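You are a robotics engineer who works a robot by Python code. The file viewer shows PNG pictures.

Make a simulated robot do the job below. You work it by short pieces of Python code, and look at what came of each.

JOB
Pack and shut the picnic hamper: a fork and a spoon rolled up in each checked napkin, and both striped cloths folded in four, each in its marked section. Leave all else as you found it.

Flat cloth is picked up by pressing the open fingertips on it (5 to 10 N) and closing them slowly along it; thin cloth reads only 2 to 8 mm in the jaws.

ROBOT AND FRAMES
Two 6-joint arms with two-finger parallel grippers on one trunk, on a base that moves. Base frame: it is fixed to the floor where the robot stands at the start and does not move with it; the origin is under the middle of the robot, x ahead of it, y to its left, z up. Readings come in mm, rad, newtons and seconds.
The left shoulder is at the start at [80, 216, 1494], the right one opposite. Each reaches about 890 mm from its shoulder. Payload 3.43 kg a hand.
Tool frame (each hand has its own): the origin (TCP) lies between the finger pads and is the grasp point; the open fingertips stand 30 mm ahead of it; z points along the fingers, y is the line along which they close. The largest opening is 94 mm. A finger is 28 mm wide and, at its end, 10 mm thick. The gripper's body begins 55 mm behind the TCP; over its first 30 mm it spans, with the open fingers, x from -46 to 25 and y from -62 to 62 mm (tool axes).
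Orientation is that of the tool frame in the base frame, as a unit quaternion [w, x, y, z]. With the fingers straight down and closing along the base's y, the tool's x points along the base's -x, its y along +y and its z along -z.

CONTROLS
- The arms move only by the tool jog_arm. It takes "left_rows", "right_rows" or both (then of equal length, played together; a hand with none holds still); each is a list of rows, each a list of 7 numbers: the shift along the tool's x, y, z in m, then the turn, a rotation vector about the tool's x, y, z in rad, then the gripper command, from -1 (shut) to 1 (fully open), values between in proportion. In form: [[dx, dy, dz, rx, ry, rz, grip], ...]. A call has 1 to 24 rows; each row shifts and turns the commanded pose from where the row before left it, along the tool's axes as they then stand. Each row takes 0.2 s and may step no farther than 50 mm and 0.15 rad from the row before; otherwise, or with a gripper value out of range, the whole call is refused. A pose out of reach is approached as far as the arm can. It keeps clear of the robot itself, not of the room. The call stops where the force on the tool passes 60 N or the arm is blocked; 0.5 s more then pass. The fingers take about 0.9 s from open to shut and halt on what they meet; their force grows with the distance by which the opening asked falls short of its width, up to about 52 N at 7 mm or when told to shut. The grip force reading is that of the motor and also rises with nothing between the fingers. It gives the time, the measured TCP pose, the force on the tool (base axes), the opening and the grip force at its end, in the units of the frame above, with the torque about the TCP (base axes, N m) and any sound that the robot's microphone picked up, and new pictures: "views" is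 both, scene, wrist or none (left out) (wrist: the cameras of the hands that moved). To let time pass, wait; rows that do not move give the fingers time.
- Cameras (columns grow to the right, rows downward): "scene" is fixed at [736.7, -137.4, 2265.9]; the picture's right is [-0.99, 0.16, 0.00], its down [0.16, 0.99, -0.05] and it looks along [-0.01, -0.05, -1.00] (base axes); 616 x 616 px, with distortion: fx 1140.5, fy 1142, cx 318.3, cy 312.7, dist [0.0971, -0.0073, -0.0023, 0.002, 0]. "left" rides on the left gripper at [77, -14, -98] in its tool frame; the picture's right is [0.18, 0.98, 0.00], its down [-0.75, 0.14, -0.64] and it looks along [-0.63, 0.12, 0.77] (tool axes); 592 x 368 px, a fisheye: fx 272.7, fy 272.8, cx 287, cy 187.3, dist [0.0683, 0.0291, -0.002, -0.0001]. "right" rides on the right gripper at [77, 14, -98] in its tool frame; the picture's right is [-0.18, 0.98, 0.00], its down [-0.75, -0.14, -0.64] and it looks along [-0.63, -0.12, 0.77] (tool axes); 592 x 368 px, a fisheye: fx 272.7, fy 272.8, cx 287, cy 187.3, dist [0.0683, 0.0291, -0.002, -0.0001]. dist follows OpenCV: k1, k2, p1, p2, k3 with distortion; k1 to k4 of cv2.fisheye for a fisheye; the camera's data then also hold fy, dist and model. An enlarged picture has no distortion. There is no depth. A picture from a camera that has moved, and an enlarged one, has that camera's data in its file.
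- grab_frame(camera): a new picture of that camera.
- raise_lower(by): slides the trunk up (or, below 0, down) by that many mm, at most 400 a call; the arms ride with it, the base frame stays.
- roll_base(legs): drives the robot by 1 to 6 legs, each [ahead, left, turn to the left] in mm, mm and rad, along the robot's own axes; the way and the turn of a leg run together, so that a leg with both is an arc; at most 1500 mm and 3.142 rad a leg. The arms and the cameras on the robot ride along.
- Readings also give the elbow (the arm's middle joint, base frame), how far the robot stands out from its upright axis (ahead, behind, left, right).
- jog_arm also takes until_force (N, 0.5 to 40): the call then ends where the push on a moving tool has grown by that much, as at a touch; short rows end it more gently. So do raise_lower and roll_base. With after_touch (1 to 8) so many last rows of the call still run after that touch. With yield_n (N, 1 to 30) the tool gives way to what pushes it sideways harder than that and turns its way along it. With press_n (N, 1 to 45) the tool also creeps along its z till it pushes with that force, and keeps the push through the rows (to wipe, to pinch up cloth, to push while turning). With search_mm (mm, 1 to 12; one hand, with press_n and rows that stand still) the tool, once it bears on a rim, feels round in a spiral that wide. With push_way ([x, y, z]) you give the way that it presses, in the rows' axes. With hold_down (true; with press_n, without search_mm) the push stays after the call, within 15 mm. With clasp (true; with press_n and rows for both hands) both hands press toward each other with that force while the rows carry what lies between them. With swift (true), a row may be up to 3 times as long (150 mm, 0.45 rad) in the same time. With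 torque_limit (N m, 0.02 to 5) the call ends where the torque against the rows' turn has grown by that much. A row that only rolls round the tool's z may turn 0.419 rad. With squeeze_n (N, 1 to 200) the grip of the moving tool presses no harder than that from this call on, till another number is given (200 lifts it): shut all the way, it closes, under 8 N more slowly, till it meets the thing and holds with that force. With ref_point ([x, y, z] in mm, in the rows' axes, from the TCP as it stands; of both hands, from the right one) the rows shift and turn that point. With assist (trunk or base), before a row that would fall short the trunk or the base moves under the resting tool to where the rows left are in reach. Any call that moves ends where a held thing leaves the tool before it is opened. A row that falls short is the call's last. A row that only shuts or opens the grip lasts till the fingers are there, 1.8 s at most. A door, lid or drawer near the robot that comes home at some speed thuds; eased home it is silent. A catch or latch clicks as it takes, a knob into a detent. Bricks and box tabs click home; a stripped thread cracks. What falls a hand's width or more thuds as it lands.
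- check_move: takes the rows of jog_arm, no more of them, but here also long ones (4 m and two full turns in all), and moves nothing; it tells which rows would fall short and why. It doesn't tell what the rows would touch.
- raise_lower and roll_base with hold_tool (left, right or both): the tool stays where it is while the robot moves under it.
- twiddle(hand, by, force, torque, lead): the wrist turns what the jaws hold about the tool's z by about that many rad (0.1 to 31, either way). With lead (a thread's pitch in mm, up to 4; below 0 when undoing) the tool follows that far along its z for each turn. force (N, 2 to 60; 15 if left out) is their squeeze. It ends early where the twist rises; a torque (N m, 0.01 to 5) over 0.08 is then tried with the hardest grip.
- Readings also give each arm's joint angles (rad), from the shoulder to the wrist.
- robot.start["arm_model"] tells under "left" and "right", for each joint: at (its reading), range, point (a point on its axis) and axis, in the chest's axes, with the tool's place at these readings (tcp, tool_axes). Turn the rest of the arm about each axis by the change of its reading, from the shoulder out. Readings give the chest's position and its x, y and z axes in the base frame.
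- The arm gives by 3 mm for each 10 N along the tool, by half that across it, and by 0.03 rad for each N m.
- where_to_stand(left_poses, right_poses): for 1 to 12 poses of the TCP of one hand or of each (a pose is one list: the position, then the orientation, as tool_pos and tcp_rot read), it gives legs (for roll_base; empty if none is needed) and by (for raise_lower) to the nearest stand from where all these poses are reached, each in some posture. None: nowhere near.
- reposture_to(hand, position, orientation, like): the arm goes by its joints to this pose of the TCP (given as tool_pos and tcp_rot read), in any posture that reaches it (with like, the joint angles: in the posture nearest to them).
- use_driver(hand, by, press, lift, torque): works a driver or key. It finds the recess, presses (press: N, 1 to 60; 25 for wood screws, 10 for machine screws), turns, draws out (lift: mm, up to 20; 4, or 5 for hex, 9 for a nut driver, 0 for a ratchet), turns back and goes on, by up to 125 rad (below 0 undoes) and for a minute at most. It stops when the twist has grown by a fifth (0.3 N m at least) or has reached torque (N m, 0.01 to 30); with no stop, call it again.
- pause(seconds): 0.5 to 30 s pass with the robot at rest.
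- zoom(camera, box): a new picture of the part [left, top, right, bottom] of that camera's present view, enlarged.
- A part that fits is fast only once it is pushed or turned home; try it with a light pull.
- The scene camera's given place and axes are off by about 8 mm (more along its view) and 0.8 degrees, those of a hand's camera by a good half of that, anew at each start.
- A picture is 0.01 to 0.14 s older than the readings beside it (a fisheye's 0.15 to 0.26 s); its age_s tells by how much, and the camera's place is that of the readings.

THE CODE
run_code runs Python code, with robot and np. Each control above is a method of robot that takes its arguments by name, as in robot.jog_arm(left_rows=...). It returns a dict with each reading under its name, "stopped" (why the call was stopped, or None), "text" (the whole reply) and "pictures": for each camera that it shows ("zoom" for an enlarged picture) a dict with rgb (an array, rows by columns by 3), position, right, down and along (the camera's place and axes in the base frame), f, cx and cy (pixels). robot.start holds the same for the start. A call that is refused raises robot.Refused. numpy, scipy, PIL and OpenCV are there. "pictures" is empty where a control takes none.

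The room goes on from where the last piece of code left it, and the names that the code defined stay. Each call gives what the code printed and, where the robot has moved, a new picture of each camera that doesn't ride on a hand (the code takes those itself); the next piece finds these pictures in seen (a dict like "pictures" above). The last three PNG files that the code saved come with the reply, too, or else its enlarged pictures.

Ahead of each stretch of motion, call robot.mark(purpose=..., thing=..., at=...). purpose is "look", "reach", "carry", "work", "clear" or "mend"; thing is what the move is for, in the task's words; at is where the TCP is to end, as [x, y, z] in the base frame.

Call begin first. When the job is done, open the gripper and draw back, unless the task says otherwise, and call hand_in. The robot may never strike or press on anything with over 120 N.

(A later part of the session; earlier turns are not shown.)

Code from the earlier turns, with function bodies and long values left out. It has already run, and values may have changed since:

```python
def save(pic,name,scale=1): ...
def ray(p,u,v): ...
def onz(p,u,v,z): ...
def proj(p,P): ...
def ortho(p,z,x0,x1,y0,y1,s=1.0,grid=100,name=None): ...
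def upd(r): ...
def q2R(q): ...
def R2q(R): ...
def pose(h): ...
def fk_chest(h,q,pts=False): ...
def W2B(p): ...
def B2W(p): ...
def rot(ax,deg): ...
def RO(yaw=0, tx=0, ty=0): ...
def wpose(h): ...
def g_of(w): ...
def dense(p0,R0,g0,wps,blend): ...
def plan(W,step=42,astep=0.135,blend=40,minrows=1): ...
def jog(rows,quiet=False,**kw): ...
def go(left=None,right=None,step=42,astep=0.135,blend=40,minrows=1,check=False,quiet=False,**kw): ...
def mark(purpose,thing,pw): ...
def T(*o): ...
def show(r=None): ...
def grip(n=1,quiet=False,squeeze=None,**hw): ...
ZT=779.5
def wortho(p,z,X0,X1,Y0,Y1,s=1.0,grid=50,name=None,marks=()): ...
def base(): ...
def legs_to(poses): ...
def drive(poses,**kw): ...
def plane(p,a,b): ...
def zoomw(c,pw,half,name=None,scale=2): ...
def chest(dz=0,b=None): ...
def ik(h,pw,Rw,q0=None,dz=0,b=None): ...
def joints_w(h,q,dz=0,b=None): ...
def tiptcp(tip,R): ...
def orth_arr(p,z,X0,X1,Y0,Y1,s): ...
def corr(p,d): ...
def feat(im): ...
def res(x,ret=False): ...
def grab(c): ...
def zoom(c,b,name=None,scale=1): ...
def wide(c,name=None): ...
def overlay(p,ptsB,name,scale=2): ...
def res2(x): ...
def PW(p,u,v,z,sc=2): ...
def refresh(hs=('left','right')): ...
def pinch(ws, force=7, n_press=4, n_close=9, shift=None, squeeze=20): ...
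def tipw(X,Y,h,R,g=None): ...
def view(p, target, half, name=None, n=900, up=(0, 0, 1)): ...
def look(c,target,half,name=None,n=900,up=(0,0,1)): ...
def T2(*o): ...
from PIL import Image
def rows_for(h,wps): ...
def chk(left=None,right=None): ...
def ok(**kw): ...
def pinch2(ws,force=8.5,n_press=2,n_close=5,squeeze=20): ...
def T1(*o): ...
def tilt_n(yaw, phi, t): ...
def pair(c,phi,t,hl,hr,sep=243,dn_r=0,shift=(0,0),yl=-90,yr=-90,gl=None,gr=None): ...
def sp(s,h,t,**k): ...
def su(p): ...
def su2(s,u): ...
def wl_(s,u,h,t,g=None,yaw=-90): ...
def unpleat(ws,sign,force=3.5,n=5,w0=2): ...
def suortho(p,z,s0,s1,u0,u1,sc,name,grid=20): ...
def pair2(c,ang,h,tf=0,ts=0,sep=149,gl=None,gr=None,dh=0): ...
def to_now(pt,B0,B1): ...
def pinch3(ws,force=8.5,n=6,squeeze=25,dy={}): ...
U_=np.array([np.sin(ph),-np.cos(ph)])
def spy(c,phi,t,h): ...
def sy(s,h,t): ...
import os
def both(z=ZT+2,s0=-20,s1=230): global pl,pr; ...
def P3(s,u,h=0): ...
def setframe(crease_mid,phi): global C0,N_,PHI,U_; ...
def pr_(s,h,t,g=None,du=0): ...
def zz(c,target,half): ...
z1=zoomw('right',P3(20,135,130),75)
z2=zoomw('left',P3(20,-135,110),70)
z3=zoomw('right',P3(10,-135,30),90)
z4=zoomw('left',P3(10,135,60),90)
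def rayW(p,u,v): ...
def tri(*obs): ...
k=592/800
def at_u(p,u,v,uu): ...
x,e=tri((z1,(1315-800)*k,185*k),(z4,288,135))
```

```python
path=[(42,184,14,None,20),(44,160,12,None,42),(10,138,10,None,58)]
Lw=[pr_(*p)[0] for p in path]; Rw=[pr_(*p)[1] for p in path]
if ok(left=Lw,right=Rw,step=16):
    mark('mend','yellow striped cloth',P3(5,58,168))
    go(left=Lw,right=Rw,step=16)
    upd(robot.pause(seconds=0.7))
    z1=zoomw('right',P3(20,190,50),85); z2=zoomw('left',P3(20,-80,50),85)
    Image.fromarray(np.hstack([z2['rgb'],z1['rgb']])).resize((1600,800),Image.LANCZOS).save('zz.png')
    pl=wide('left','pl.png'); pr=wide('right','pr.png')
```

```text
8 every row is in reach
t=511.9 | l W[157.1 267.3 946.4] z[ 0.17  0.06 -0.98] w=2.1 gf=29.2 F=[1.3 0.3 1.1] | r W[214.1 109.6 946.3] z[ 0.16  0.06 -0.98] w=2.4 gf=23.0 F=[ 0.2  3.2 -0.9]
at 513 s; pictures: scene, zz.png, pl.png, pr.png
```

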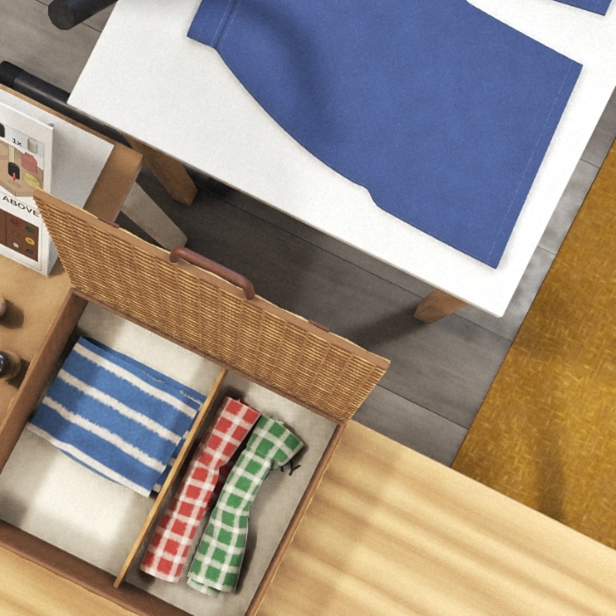

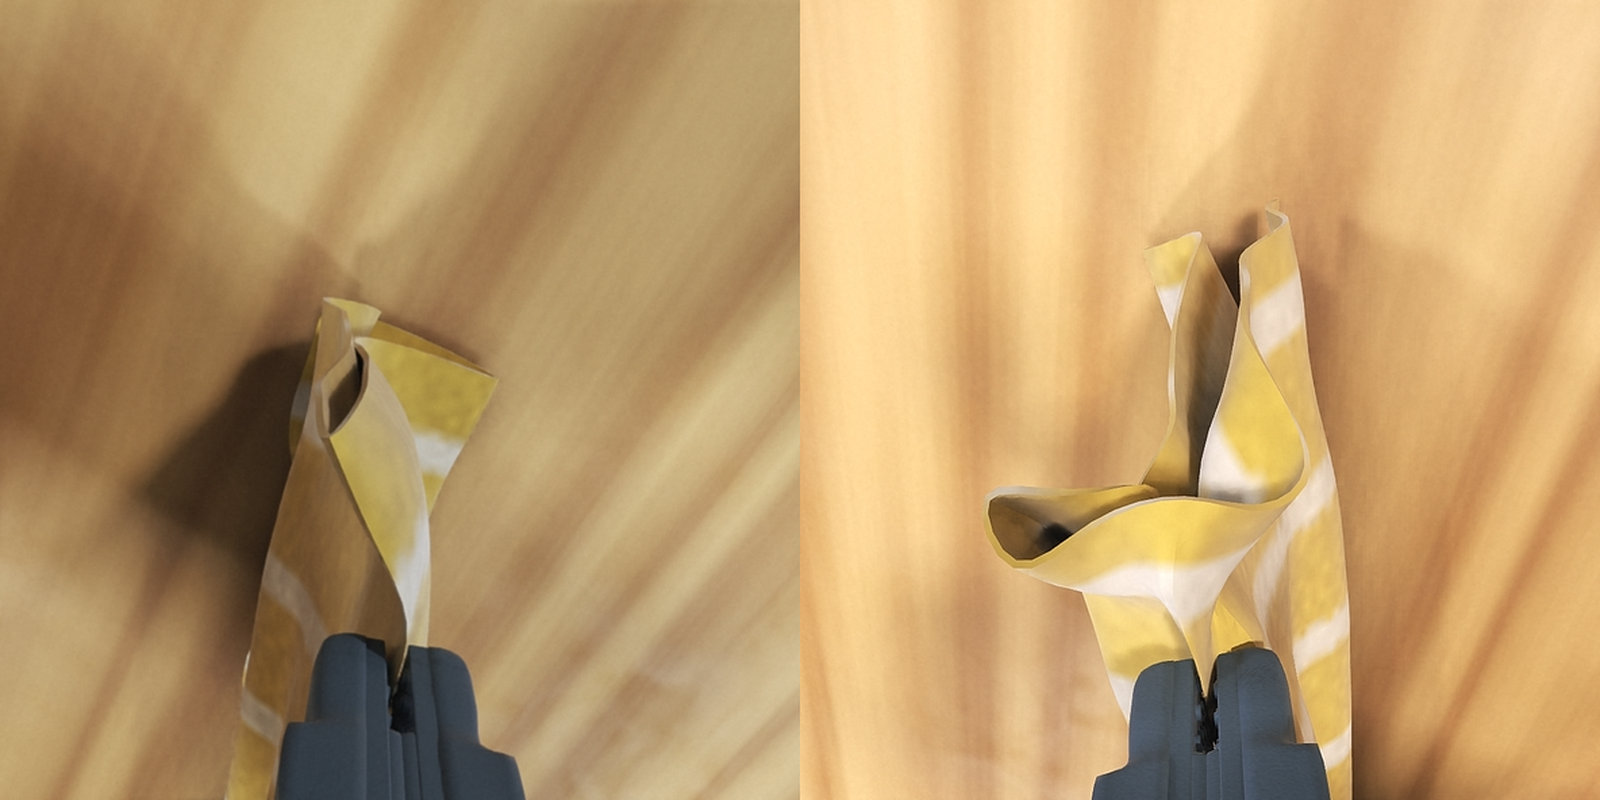

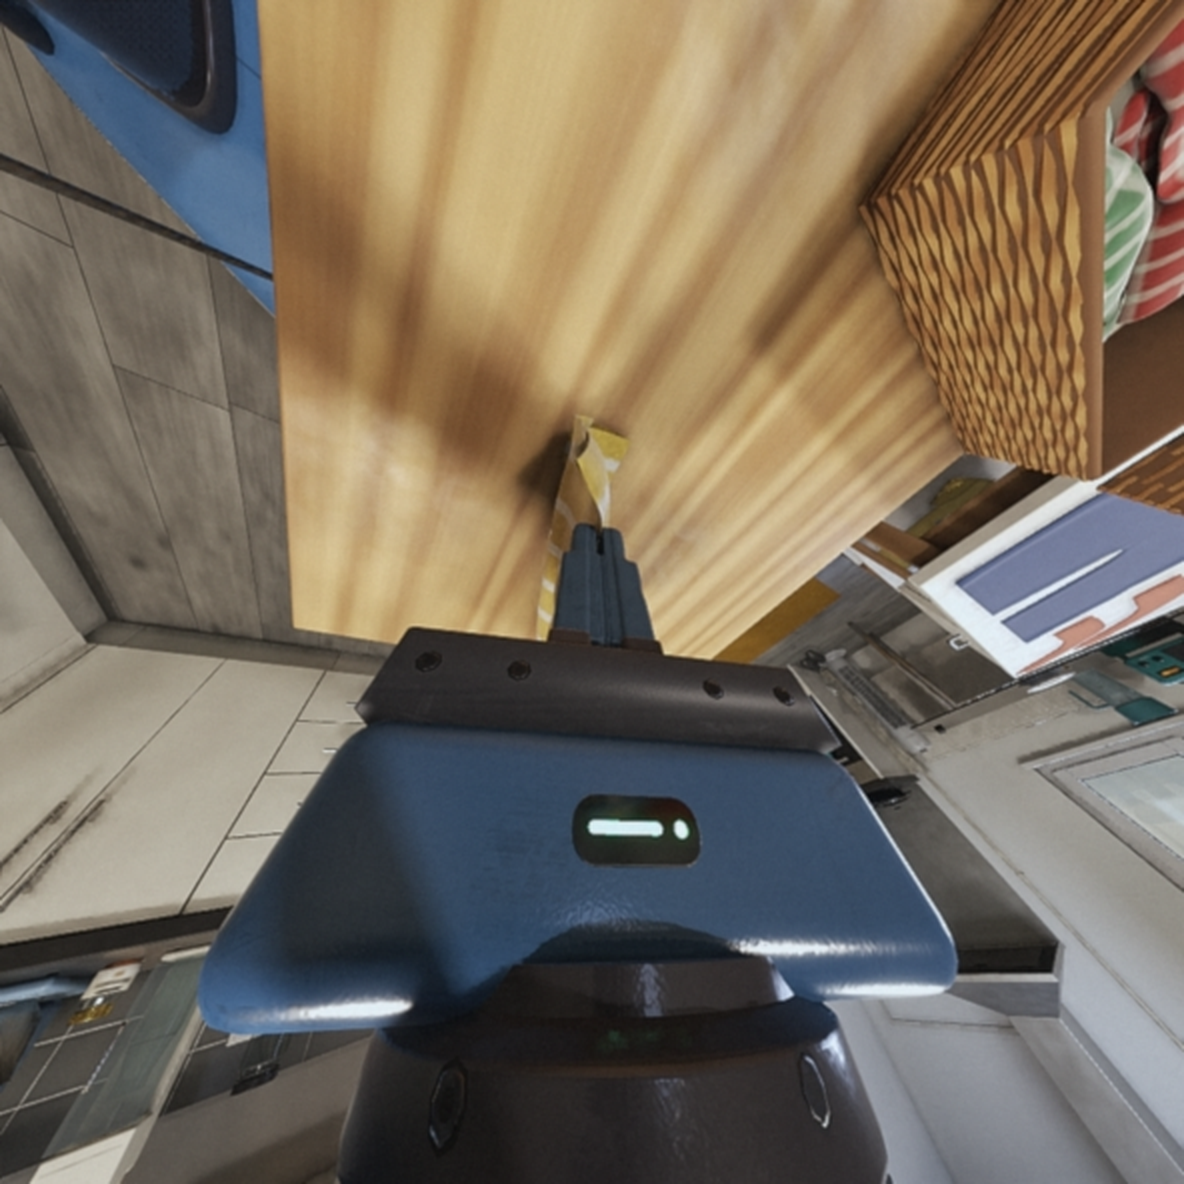

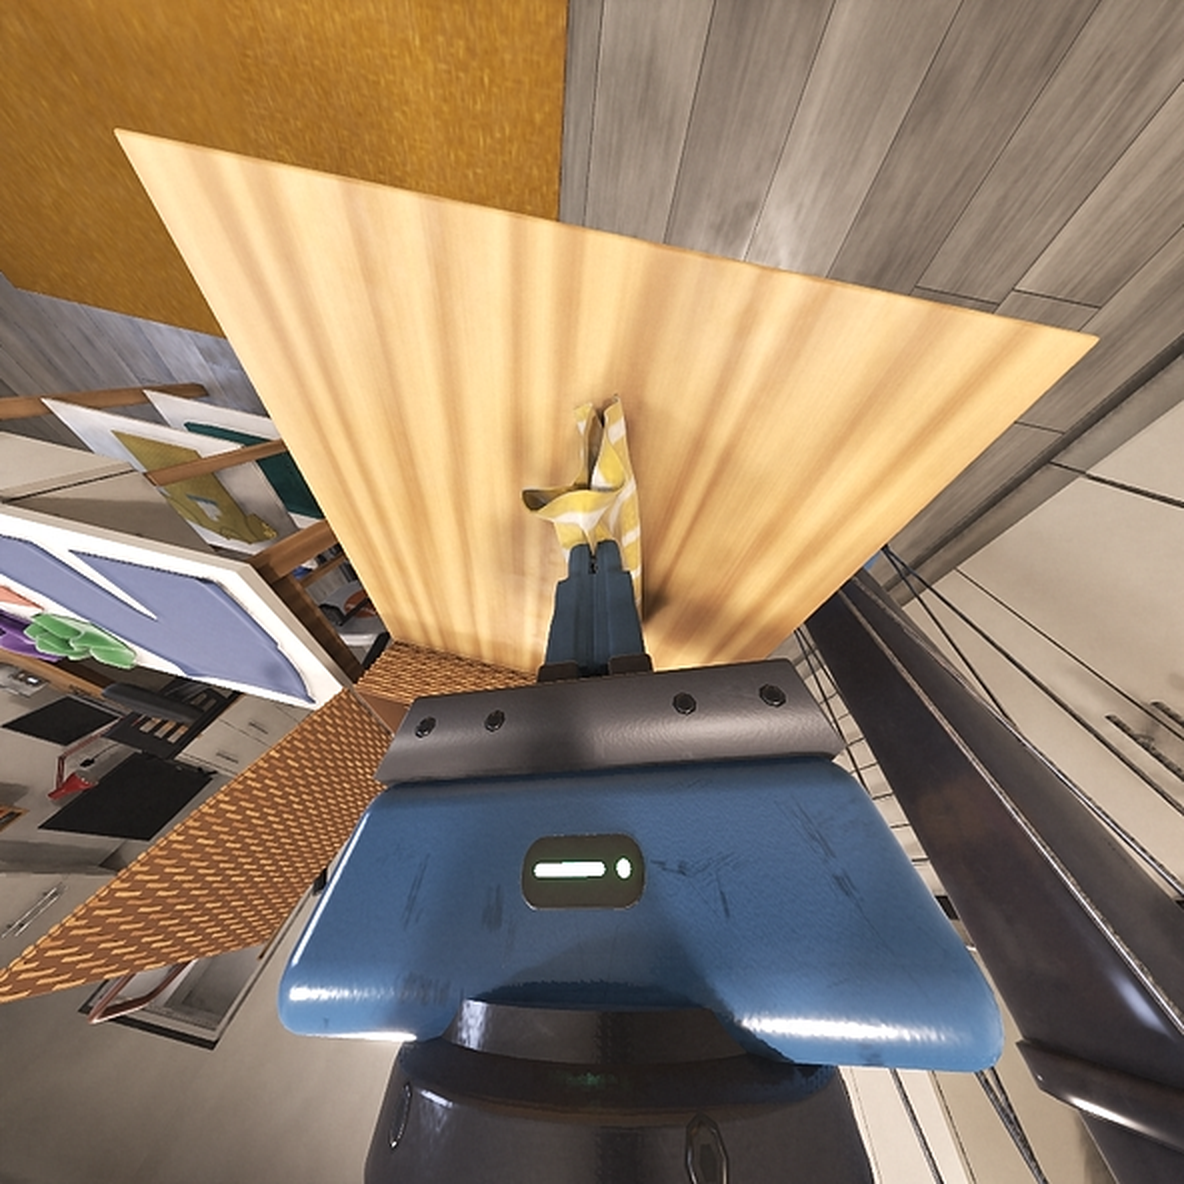

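```python
def on_h(p,u,v,h):
    o,d=rayW(p,u,v); t=(ZT+h-o[2])/d[2]; return np.round(su(o+t*d),1)
for nm,p,u,v in [('L top corner',z2,380,310),('L top bend',z2,325,298),('L low fold',z2,497,378),('L low edge near',z2,378,321),('L low near bulge',z2,291,425),('R low corner',z1,345,250),('R low bend',z1,400,232),('R top corner',z1,478,200)]:
    print(nm,[on_h(p,u*k,v*k,h) for h in (1,12,25)])
print('cams',su(B2W(np.array(z2['position']))),su(B2W(np.array(z1['position']))))
z3=zoomw('right',P3(15,195,5),28); z4=zoomw('left',P3(25,-72,5),34)
Image.fromarray(np.hstack([z4['rgb'],z3['rgb']])).resize((1600,800),Image.LANCZOS).save('zz.png')
```

```text
L top corner [array([ 28.8, -65.1]), array([ 26.3, -66.5]), array([ 23.3, -68.3])]
L top bend [array([ 13.8, -65.3]), array([ 12. , -66.8]), array([  9.8, -68.5])]
L low fold [array([ 65.5, -54.2]), array([ 61.5, -56.2]), array([ 56.7, -58.5])]
L low edge near [array([ 28.7, -62.5]), array([ 26.2, -64.1]), array([ 23.3, -66. ])]
L low near bulge [array([  9. , -33.6]), array([  7.4, -36.4]), array([  5.4, -39.7])]
R low corner [array([ 42.1, 197.5]), array([ 39.3, 198.7]), array([ 36. , 200.1])]
R low bend [array([ 27. , 199.1]), array([ 24.9, 200.2]), array([ 22.3, 201.5])]
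R top corner [array([  6.5, 202.5]), array([  5.2, 203.5]), array([  3.8, 204.6])]
cams [-30.3 -99.9] [-22.3 224.8]
at 513 s; pictures: zz.png
```

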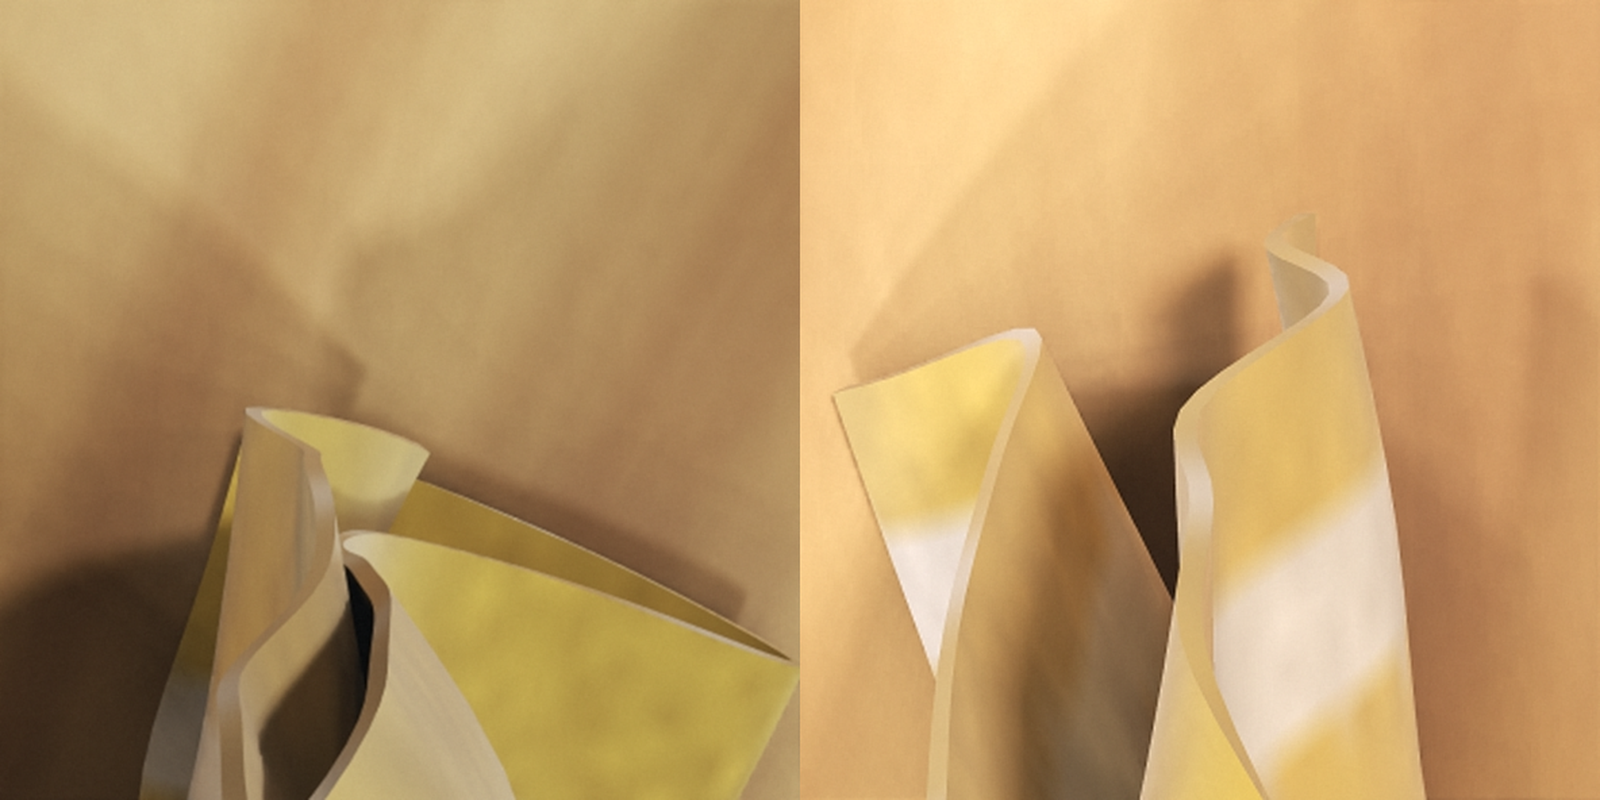

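```python
path=[(6,143,10,None,76),(-6,163,10,None,80),(-6,163,10,None,80),(18,146,12,None,80),(55,112,14,None,80),(112,48,14,None,80)]
Lw=[pr_(*p)[0] for p in path]; Rw=[pr_(*p)[1] for p in path]
if ok(left=Lw[:2],right=Rw[:2],step=14) and ok(left=Lw[3:],right=Rw[3:],step=20):
    mark('mend','yellow striped cloth',P3(105,80,78))
    go(left=Lw[:2],right=Rw[:2],step=14,blend=10)
    go(left=Lw[3:],right=Rw[3:],step=17)
    upd(robot.pause(seconds=0.6))
    pl=wide('left'); pr=wide('right')
    suortho(pl,ZT+2,-30,200,-110,50,3.5,'sl.png'); suortho(pr,ZT+2,-30,200,110,270,3.5,'sr.png')
    a=Image.open('sl.png'); b=Image.open('sr.png'); I=Image.new('RGB',(a.width+b.width,a.height)); I.paste(a,(0,0)); I.paste(b,(a.width,0)); I.save('both.png')
    os.remove('sl.png'); os.remove('sr.png')
    z3=zoomw('right',P3(80,205,10),95); z4=zoomw('left',P3(80,-50,10),95)
    Image.fromarray(np.hstack([z4['rgb'],z3['rgb']])).resize((1600,800),Image.LANCZOS).save('zz.png')
```

```text
3 every row is in reach
8 every row is in reach
t=513.9 | l W[149.3 240.4 972.1] z[ 0.16  0.06 -0.99] w=2.1 gf=29.2 F=[0.9 2.  0.6] | r W[206.   84.8 972.2] z[ 0.16  0.06 -0.98] w=2.4 gf=22.8 F=[-1.2  1.5 -1.9] 
t=516.6 | l W[258.5 281.5 856.4] z[ 0.22  0.08 -0.97] w=2.1 gf=29.2 F=[-0.5  1.7 -0.5] | r W[315.2 123.8 856.5] z[ 0.22  0.08 -0.97] w=2.4 gf=22.8 F=[-1.5  2.4 -0.8]
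at 517 s; pictures: scene, both.png, zz.png
```

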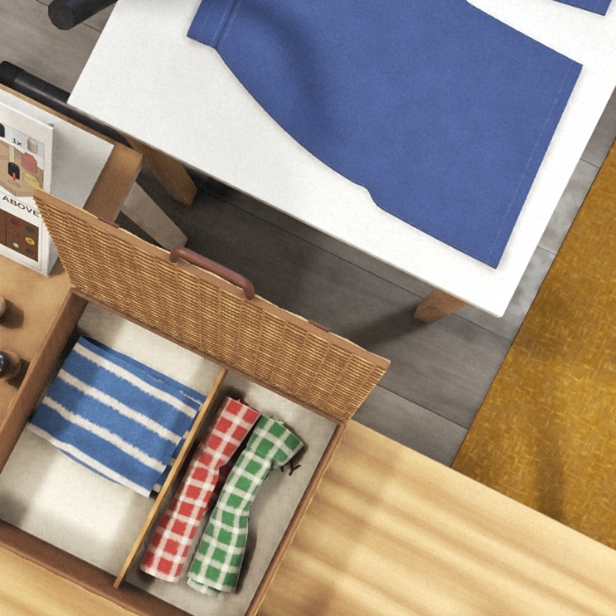

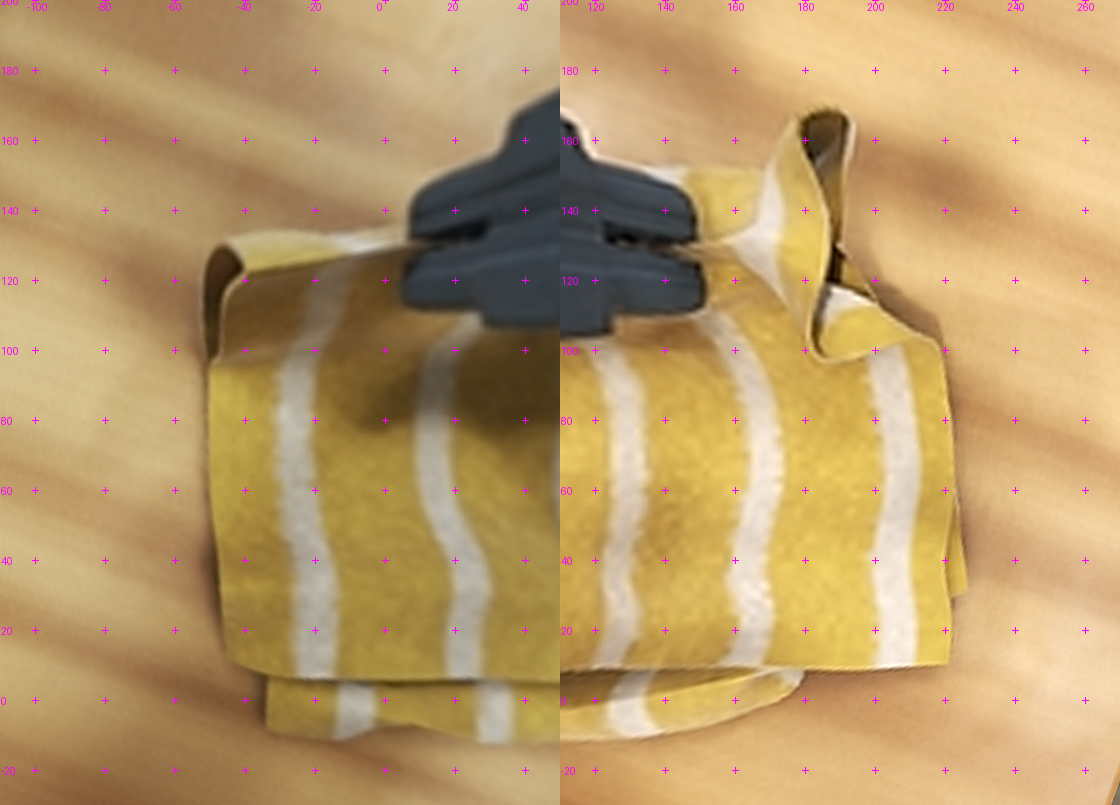

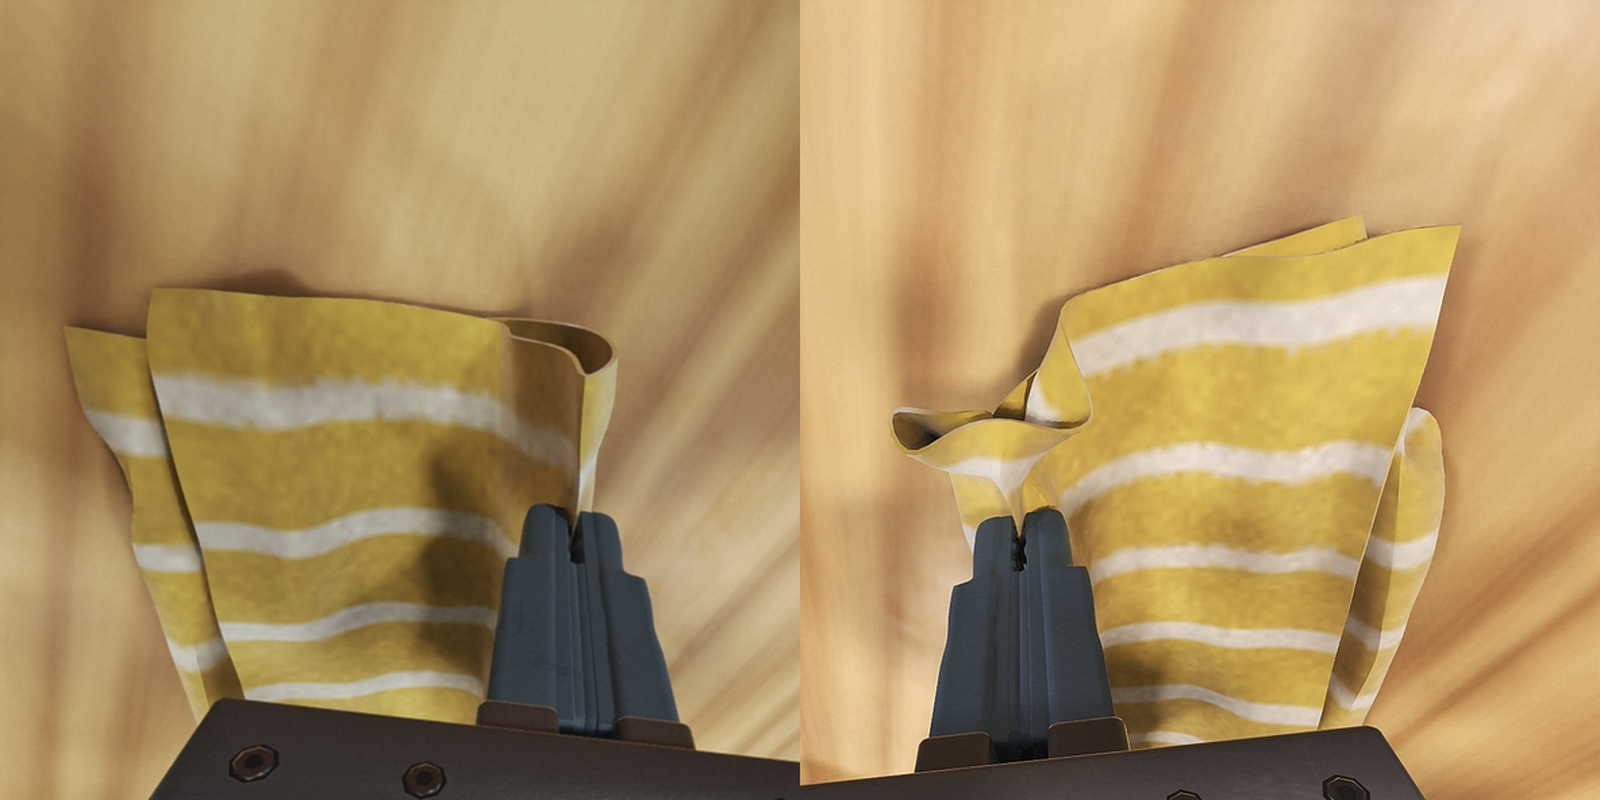

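```python
a=look('right',P3(25,218,2),28,None); b=look('right',P3(0,150,4),45,None)
Image.fromarray(np.hstack([a['rgb'],b['rgb']])).resize((1600,800),Image.LANCZOS).save('zz.png')
a=look('left',P3(20,-40,2),42,None); b=look('left',P3(-5,30,4),55,None)
Image.fromarray(np.hstack([a['rgb'],b['rgb']])).resize((1600,800),Image.LANCZOS).save('zz2.png')
```

```text
at 517 s; pictures: zz.png, zz2.png
```

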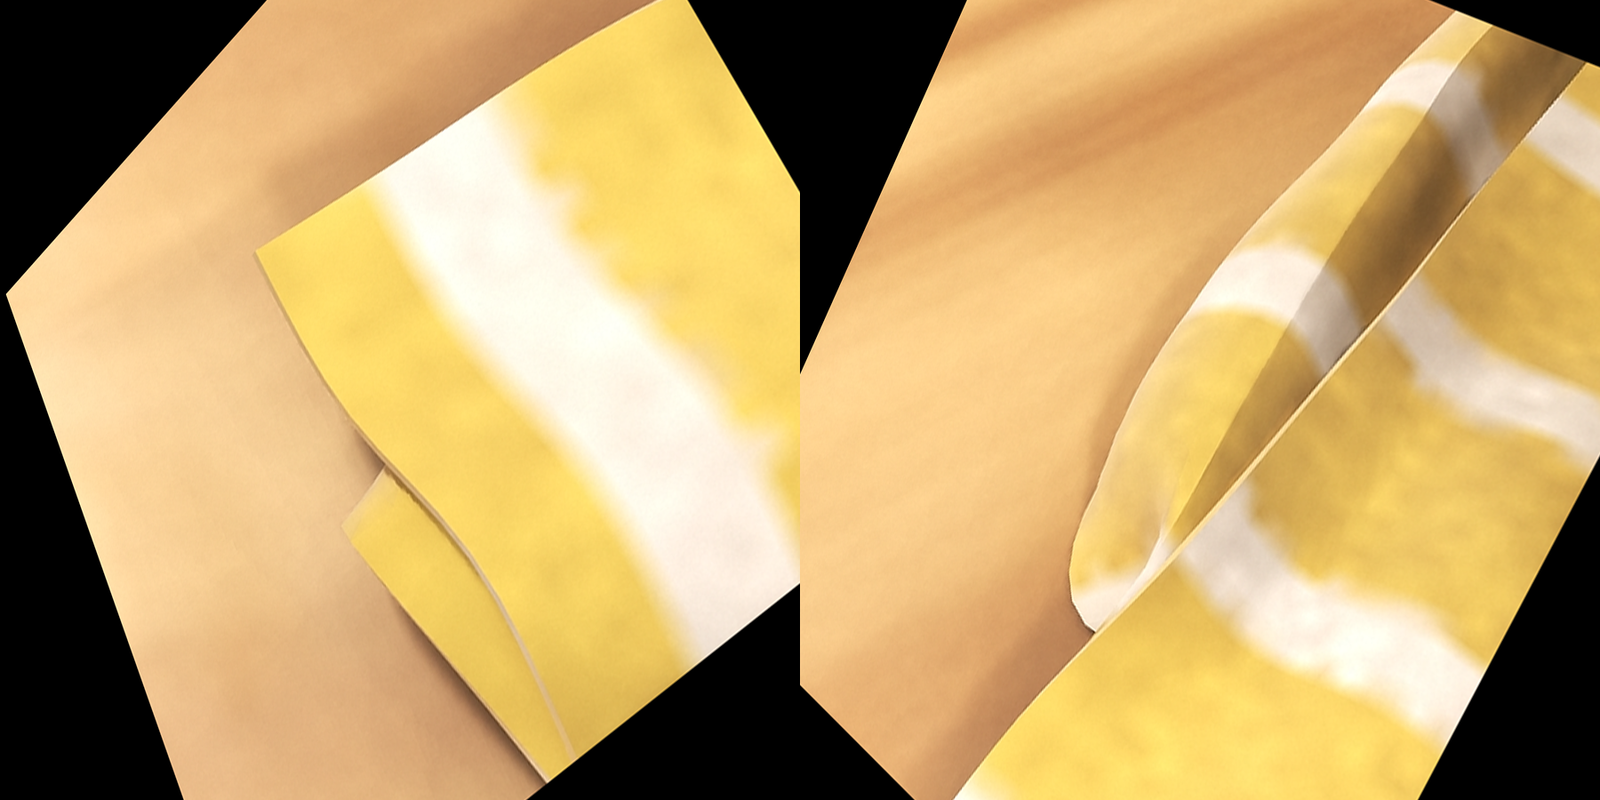

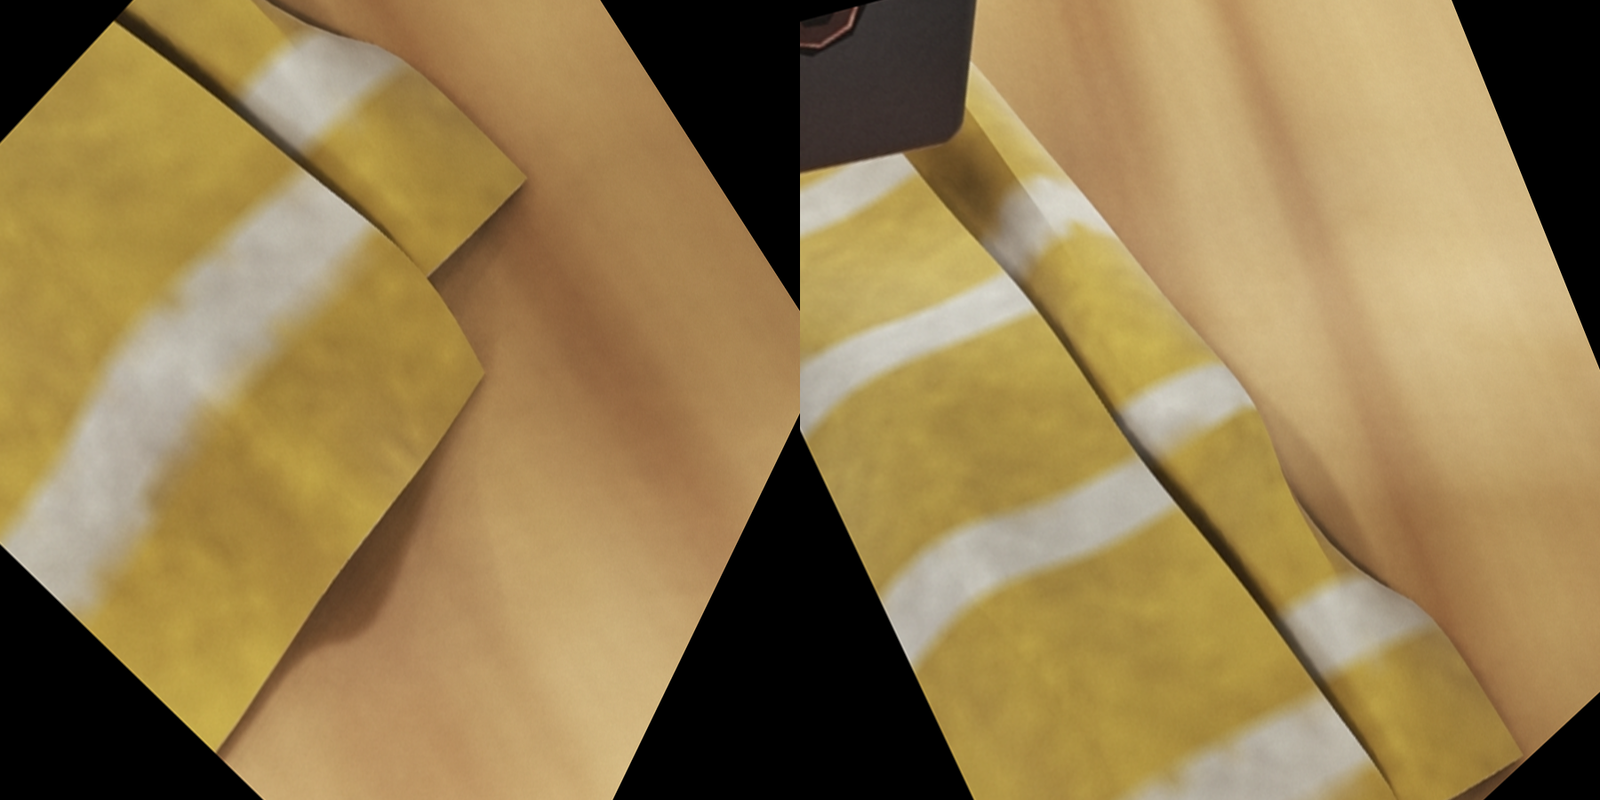

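```python
path=[(134,22,8,None,80),(144,7,0,None,80)]
Lw=[pr_(*p)[0] for p in path]; Rw=[pr_(*p)[1] for p in path]
if not ok(left=Lw,right=Rw,step=14):
    r=upd(robot.raise_lower(by=-100,hold_tool='both')); show(r)
if ok(left=Lw,right=Rw,step=14):
    mark('mend','yellow striped cloth',P3(144,80,37))
    go(left=Lw,right=Rw,step=14)
    upd(robot.pause(seconds=0.5))
    z3=zoomw('right',P3(110,205,10),100); z4=zoomw('left',P3(110,-45,10),100)
    Image.fromarray(np.hstack([z4['rgb'],z3['rgb']])).resize((1600,800),Image.LANCZOS).save('zz.png')
    pl=wide('left'); pr=wide('right')
    suortho(pl,ZT+2,-30,210,-110,50,3.5,'sl.png'); suortho(pr,ZT+2,-30,210,110,270,3.5,'sr.png')
    a=Image.open('sl.png'); b=Image.open('sr.png'); I=Image.new('RGB',(a.width+b.width,a.height)); I.paste(a,(0,0)); I.paste(b,(a.width,0)); I.save('both.png')
    os.remove('sl.png'); os.remove('sr.png')
```

```text
5 left hand would fall short: row 4, 5 (row 4: the arm is stretched; short by 5.0 mm and 0.017 rad; the last pose is in reach with the trunk moved by -150.0 mm; with assist the robot looks for a place from which the rows are in reach)
t=519.3 | l W[258.5 281.7 857.2] z[ 0.22  0.08 -0.97] w=2.1 gf=29.3 F=[-0.2 -0.2 -0.4] | r W[315.4 123.4 856.9] z[ 0.22  0.08 -0.97] w=2.4 gf=23.0 F=[-0.7  2.2 -1.8] 
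5 every row is in reach
t=520.9 | l W[294.9 293.6 817.3] z[ 0.01  0.   -1.  ] w=2.1 gf=29.3 F=[ 2.3 -1.7  0.1] | r W[352.4 137.3 816.4] z[-0.  0. -1.] w=2.4 gf=23.2 F=[ 0.3  2.  -0.8]
at 522 s; pictures: scene, zz.png, both.png
```

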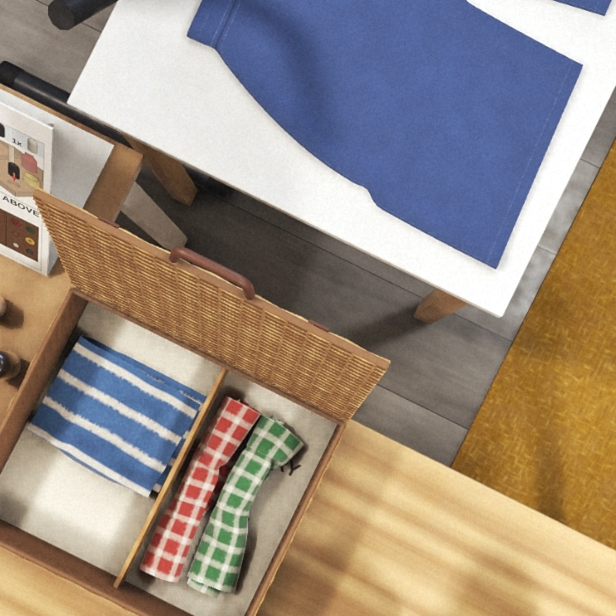

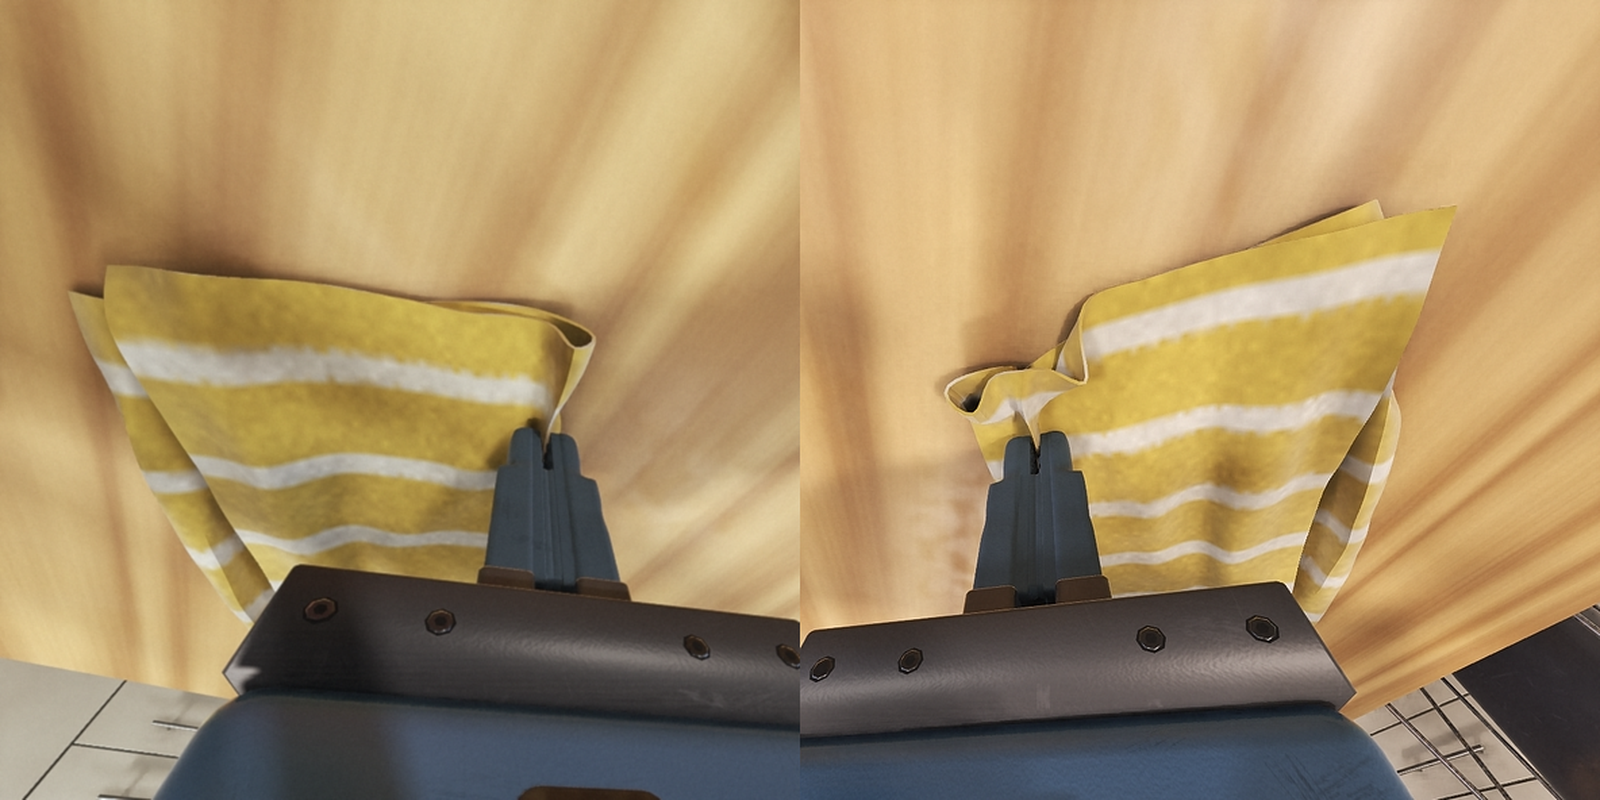

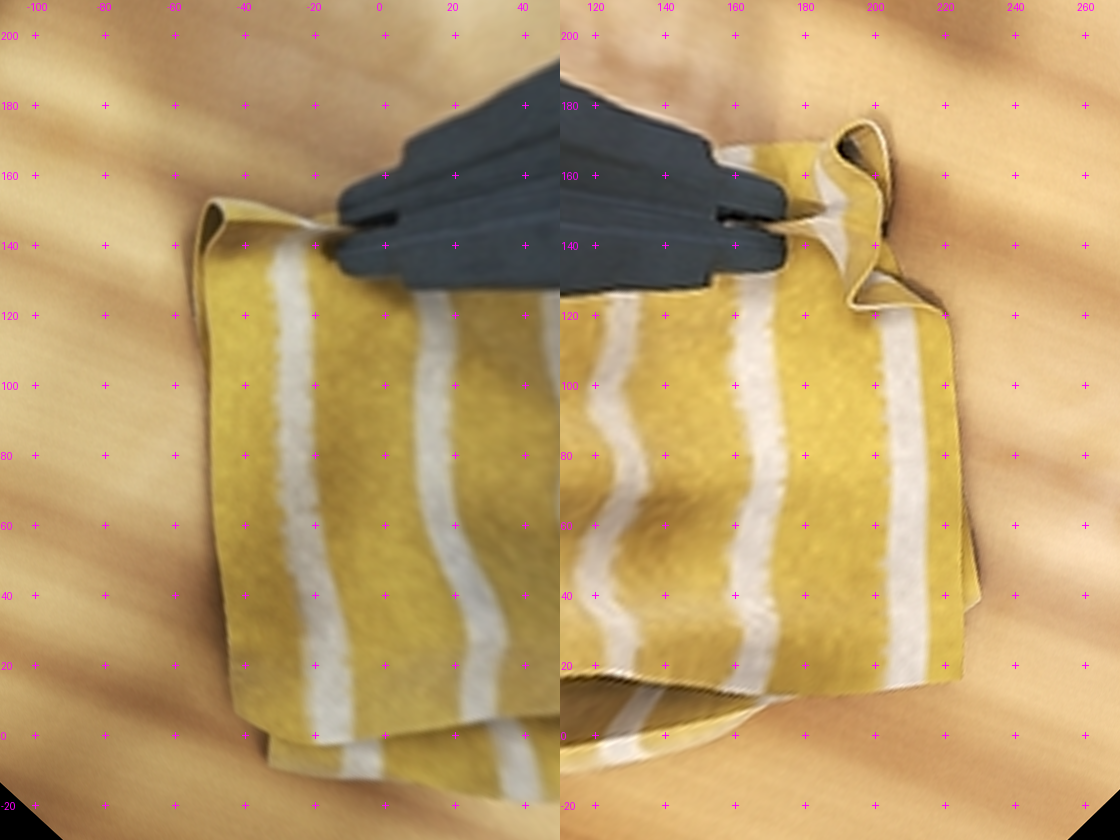

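```python
mark('mend','yellow striped cloth',P3(232,0,262))
r=upd(robot.raise_lower(by=100)); show(r)
for tt in (10,15,20,25):
    path=[(185,185,tt*0.6,None,45),(240,234,tt,None,0)]
    Lw=[pr_(*p)[0] for p in path]; Rw=[pr_(*p)[1] for p in path]
    if ok(left=Lw,right=Rw,step=26):
        go(left=Lw,right=Rw,step=26); TT=tt; break
upd(robot.pause(seconds=0.7))
z1=zoomw('right',P3(245,135,130),85); z2=zoomw('left',P3(245,-125,110),80)
Image.fromarray(np.hstack([z2['rgb'],z1['rgb']])).resize((1600,800),Image.LANCZOS).save('zz.png')
z3=zoom('scene',[220,500,520,616]); Image.fromarray(z3['rgb']).resize((1000,1000),Image.LANCZOS).save('zz2.png')
```

```text
t=523.3 | l W[295.8 294.1 915.7] z[ 0.01 -0.   -1.  ] w=2.1 gf=29.1 F=[-0.3 -0.3 -2. ] | r W[352.4 137.  915.1] z[-0.  0. -1.] w=2.4 gf=23.3 F=[-1.5  0.6 -0.3] 
7 every row is in reach
t=525.4 | l W[ 352.8  400.  1043.7] z[ 0.16  0.06 -0.98] w=2.1 gf=28.9 F=[ 0.3 -1.6  0. ] | r W[ 409.9  244.1 1044. ] z[ 0.16  0.06 -0.98] w=2.4 gf=22.9 F=[-2.   0.7 -0.4]
at 527 s; pictures: scene, zz.png, zz2.png
```

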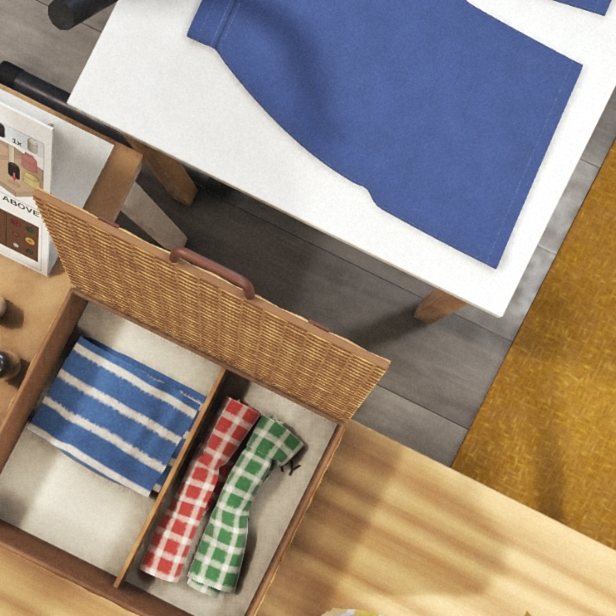

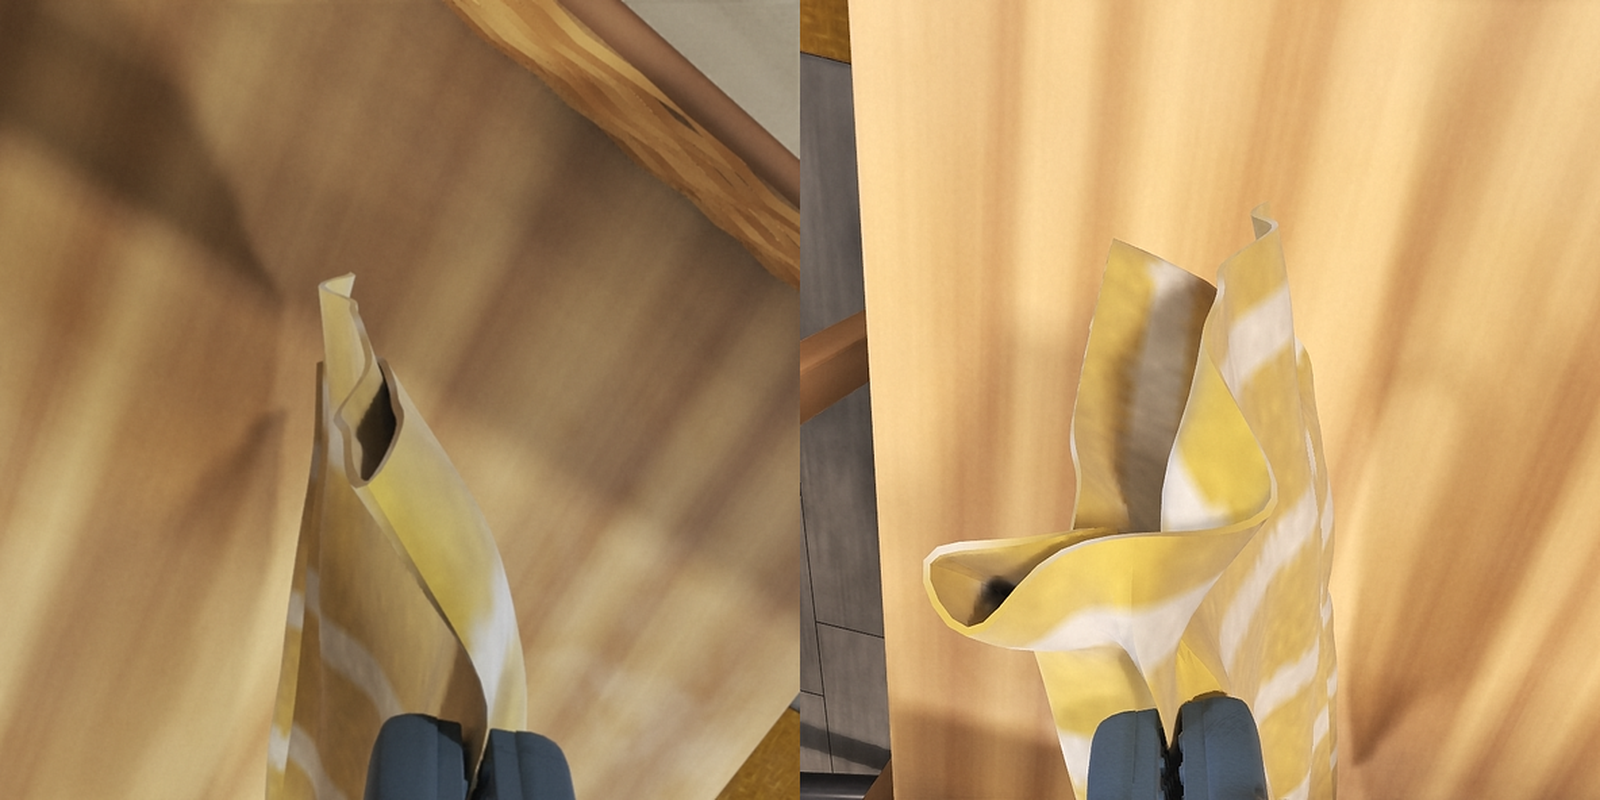

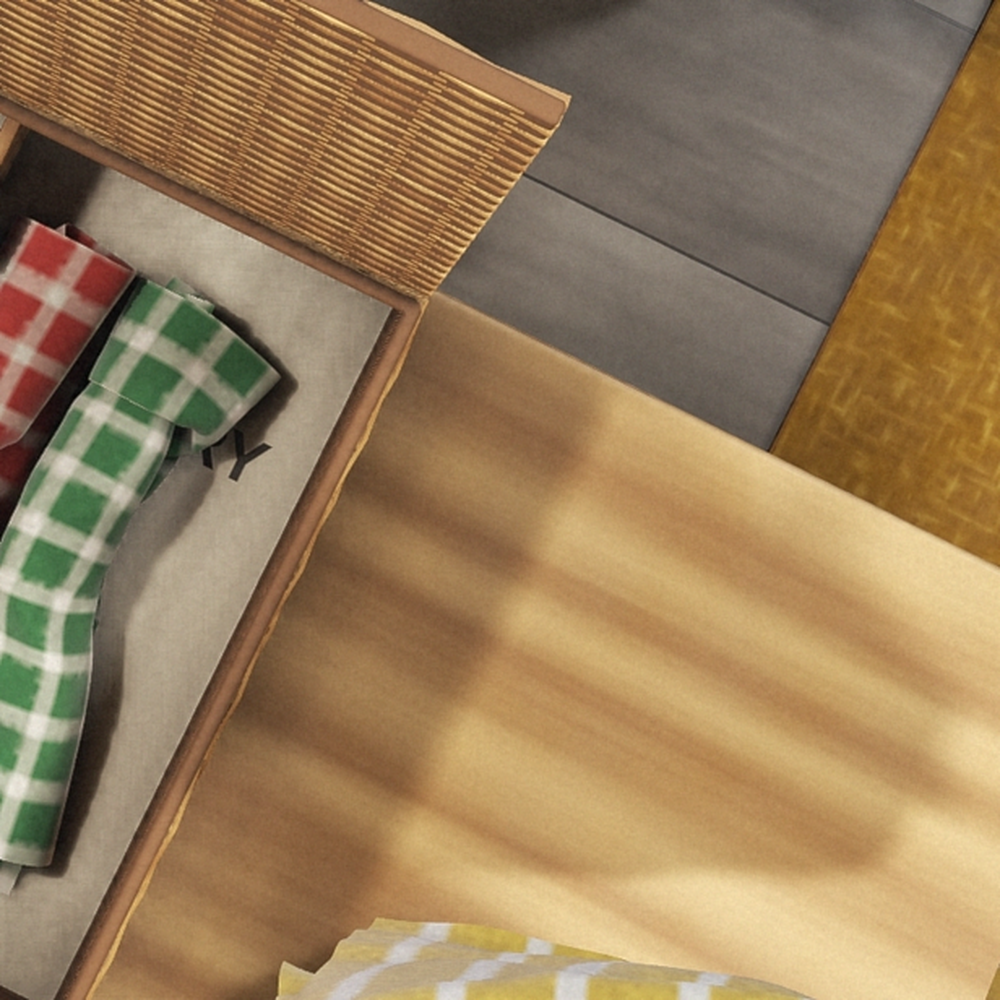

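```python
path=[(212,216,10),(135,152,13),(110,130,14),(50,64,15),(2,14,15),(-10,8,15)]
Lw=[pr_(*p)[0] for p in path]; Rw=[pr_(*p)[1] for p in path]
if ok(left=Lw,right=Rw,step=24):
    mark('mend','yellow striped cloth',P3(-18,0,37))
    go(left=Lw,right=Rw,step=24)
    upd(robot.pause(seconds=0.5))
    def both2(z,s0,s1,ul,ur,sc=3.3):
        global pl,pr
        pl=wide('left'); pr=wide('right')
        suortho(pl,z,s0,s1,ul[0],ul[1],sc,'sl.png'); suortho(pr,z,s0,s1,ur[0],ur[1],sc,'sr.png')
        a=Image.open('sl.png'); b=Image.open('sr.png'); I=Image.new('RGB',(a.width+b.width,a.height)); I.paste(a,(0,0)); I.paste(b,(a.width,0)); I.save('both.png')
        os.remove('sl.png'); os.remove('sr.png')
    both2(ZT+2,-50,240,(-180,10),(10,210))
    z3=zoomw('right',P3(60,130,10),110); z4=zoomw('left',P3(70,-110,10),120)
    Image.fromarray(np.hstack([z4['rgb'],z3['rgb']])).resize((1600,800),Image.LANCZOS).save('zz.png')
```

```text
15 every row is in reach
t=530.8 | l W[116.3 314.9 816.1] z[ 0.24  0.09 -0.97] w=2.1 gf=29.4 F=[ 1.4  2.2 -0.1] | r W[173.1 157.7 816.7] z[ 0.25  0.09 -0.96] w=2.4 gf=23.2 F=[-1.3  3.1  0. ]
at 531 s; pictures: scene, both.png, zz.png
```

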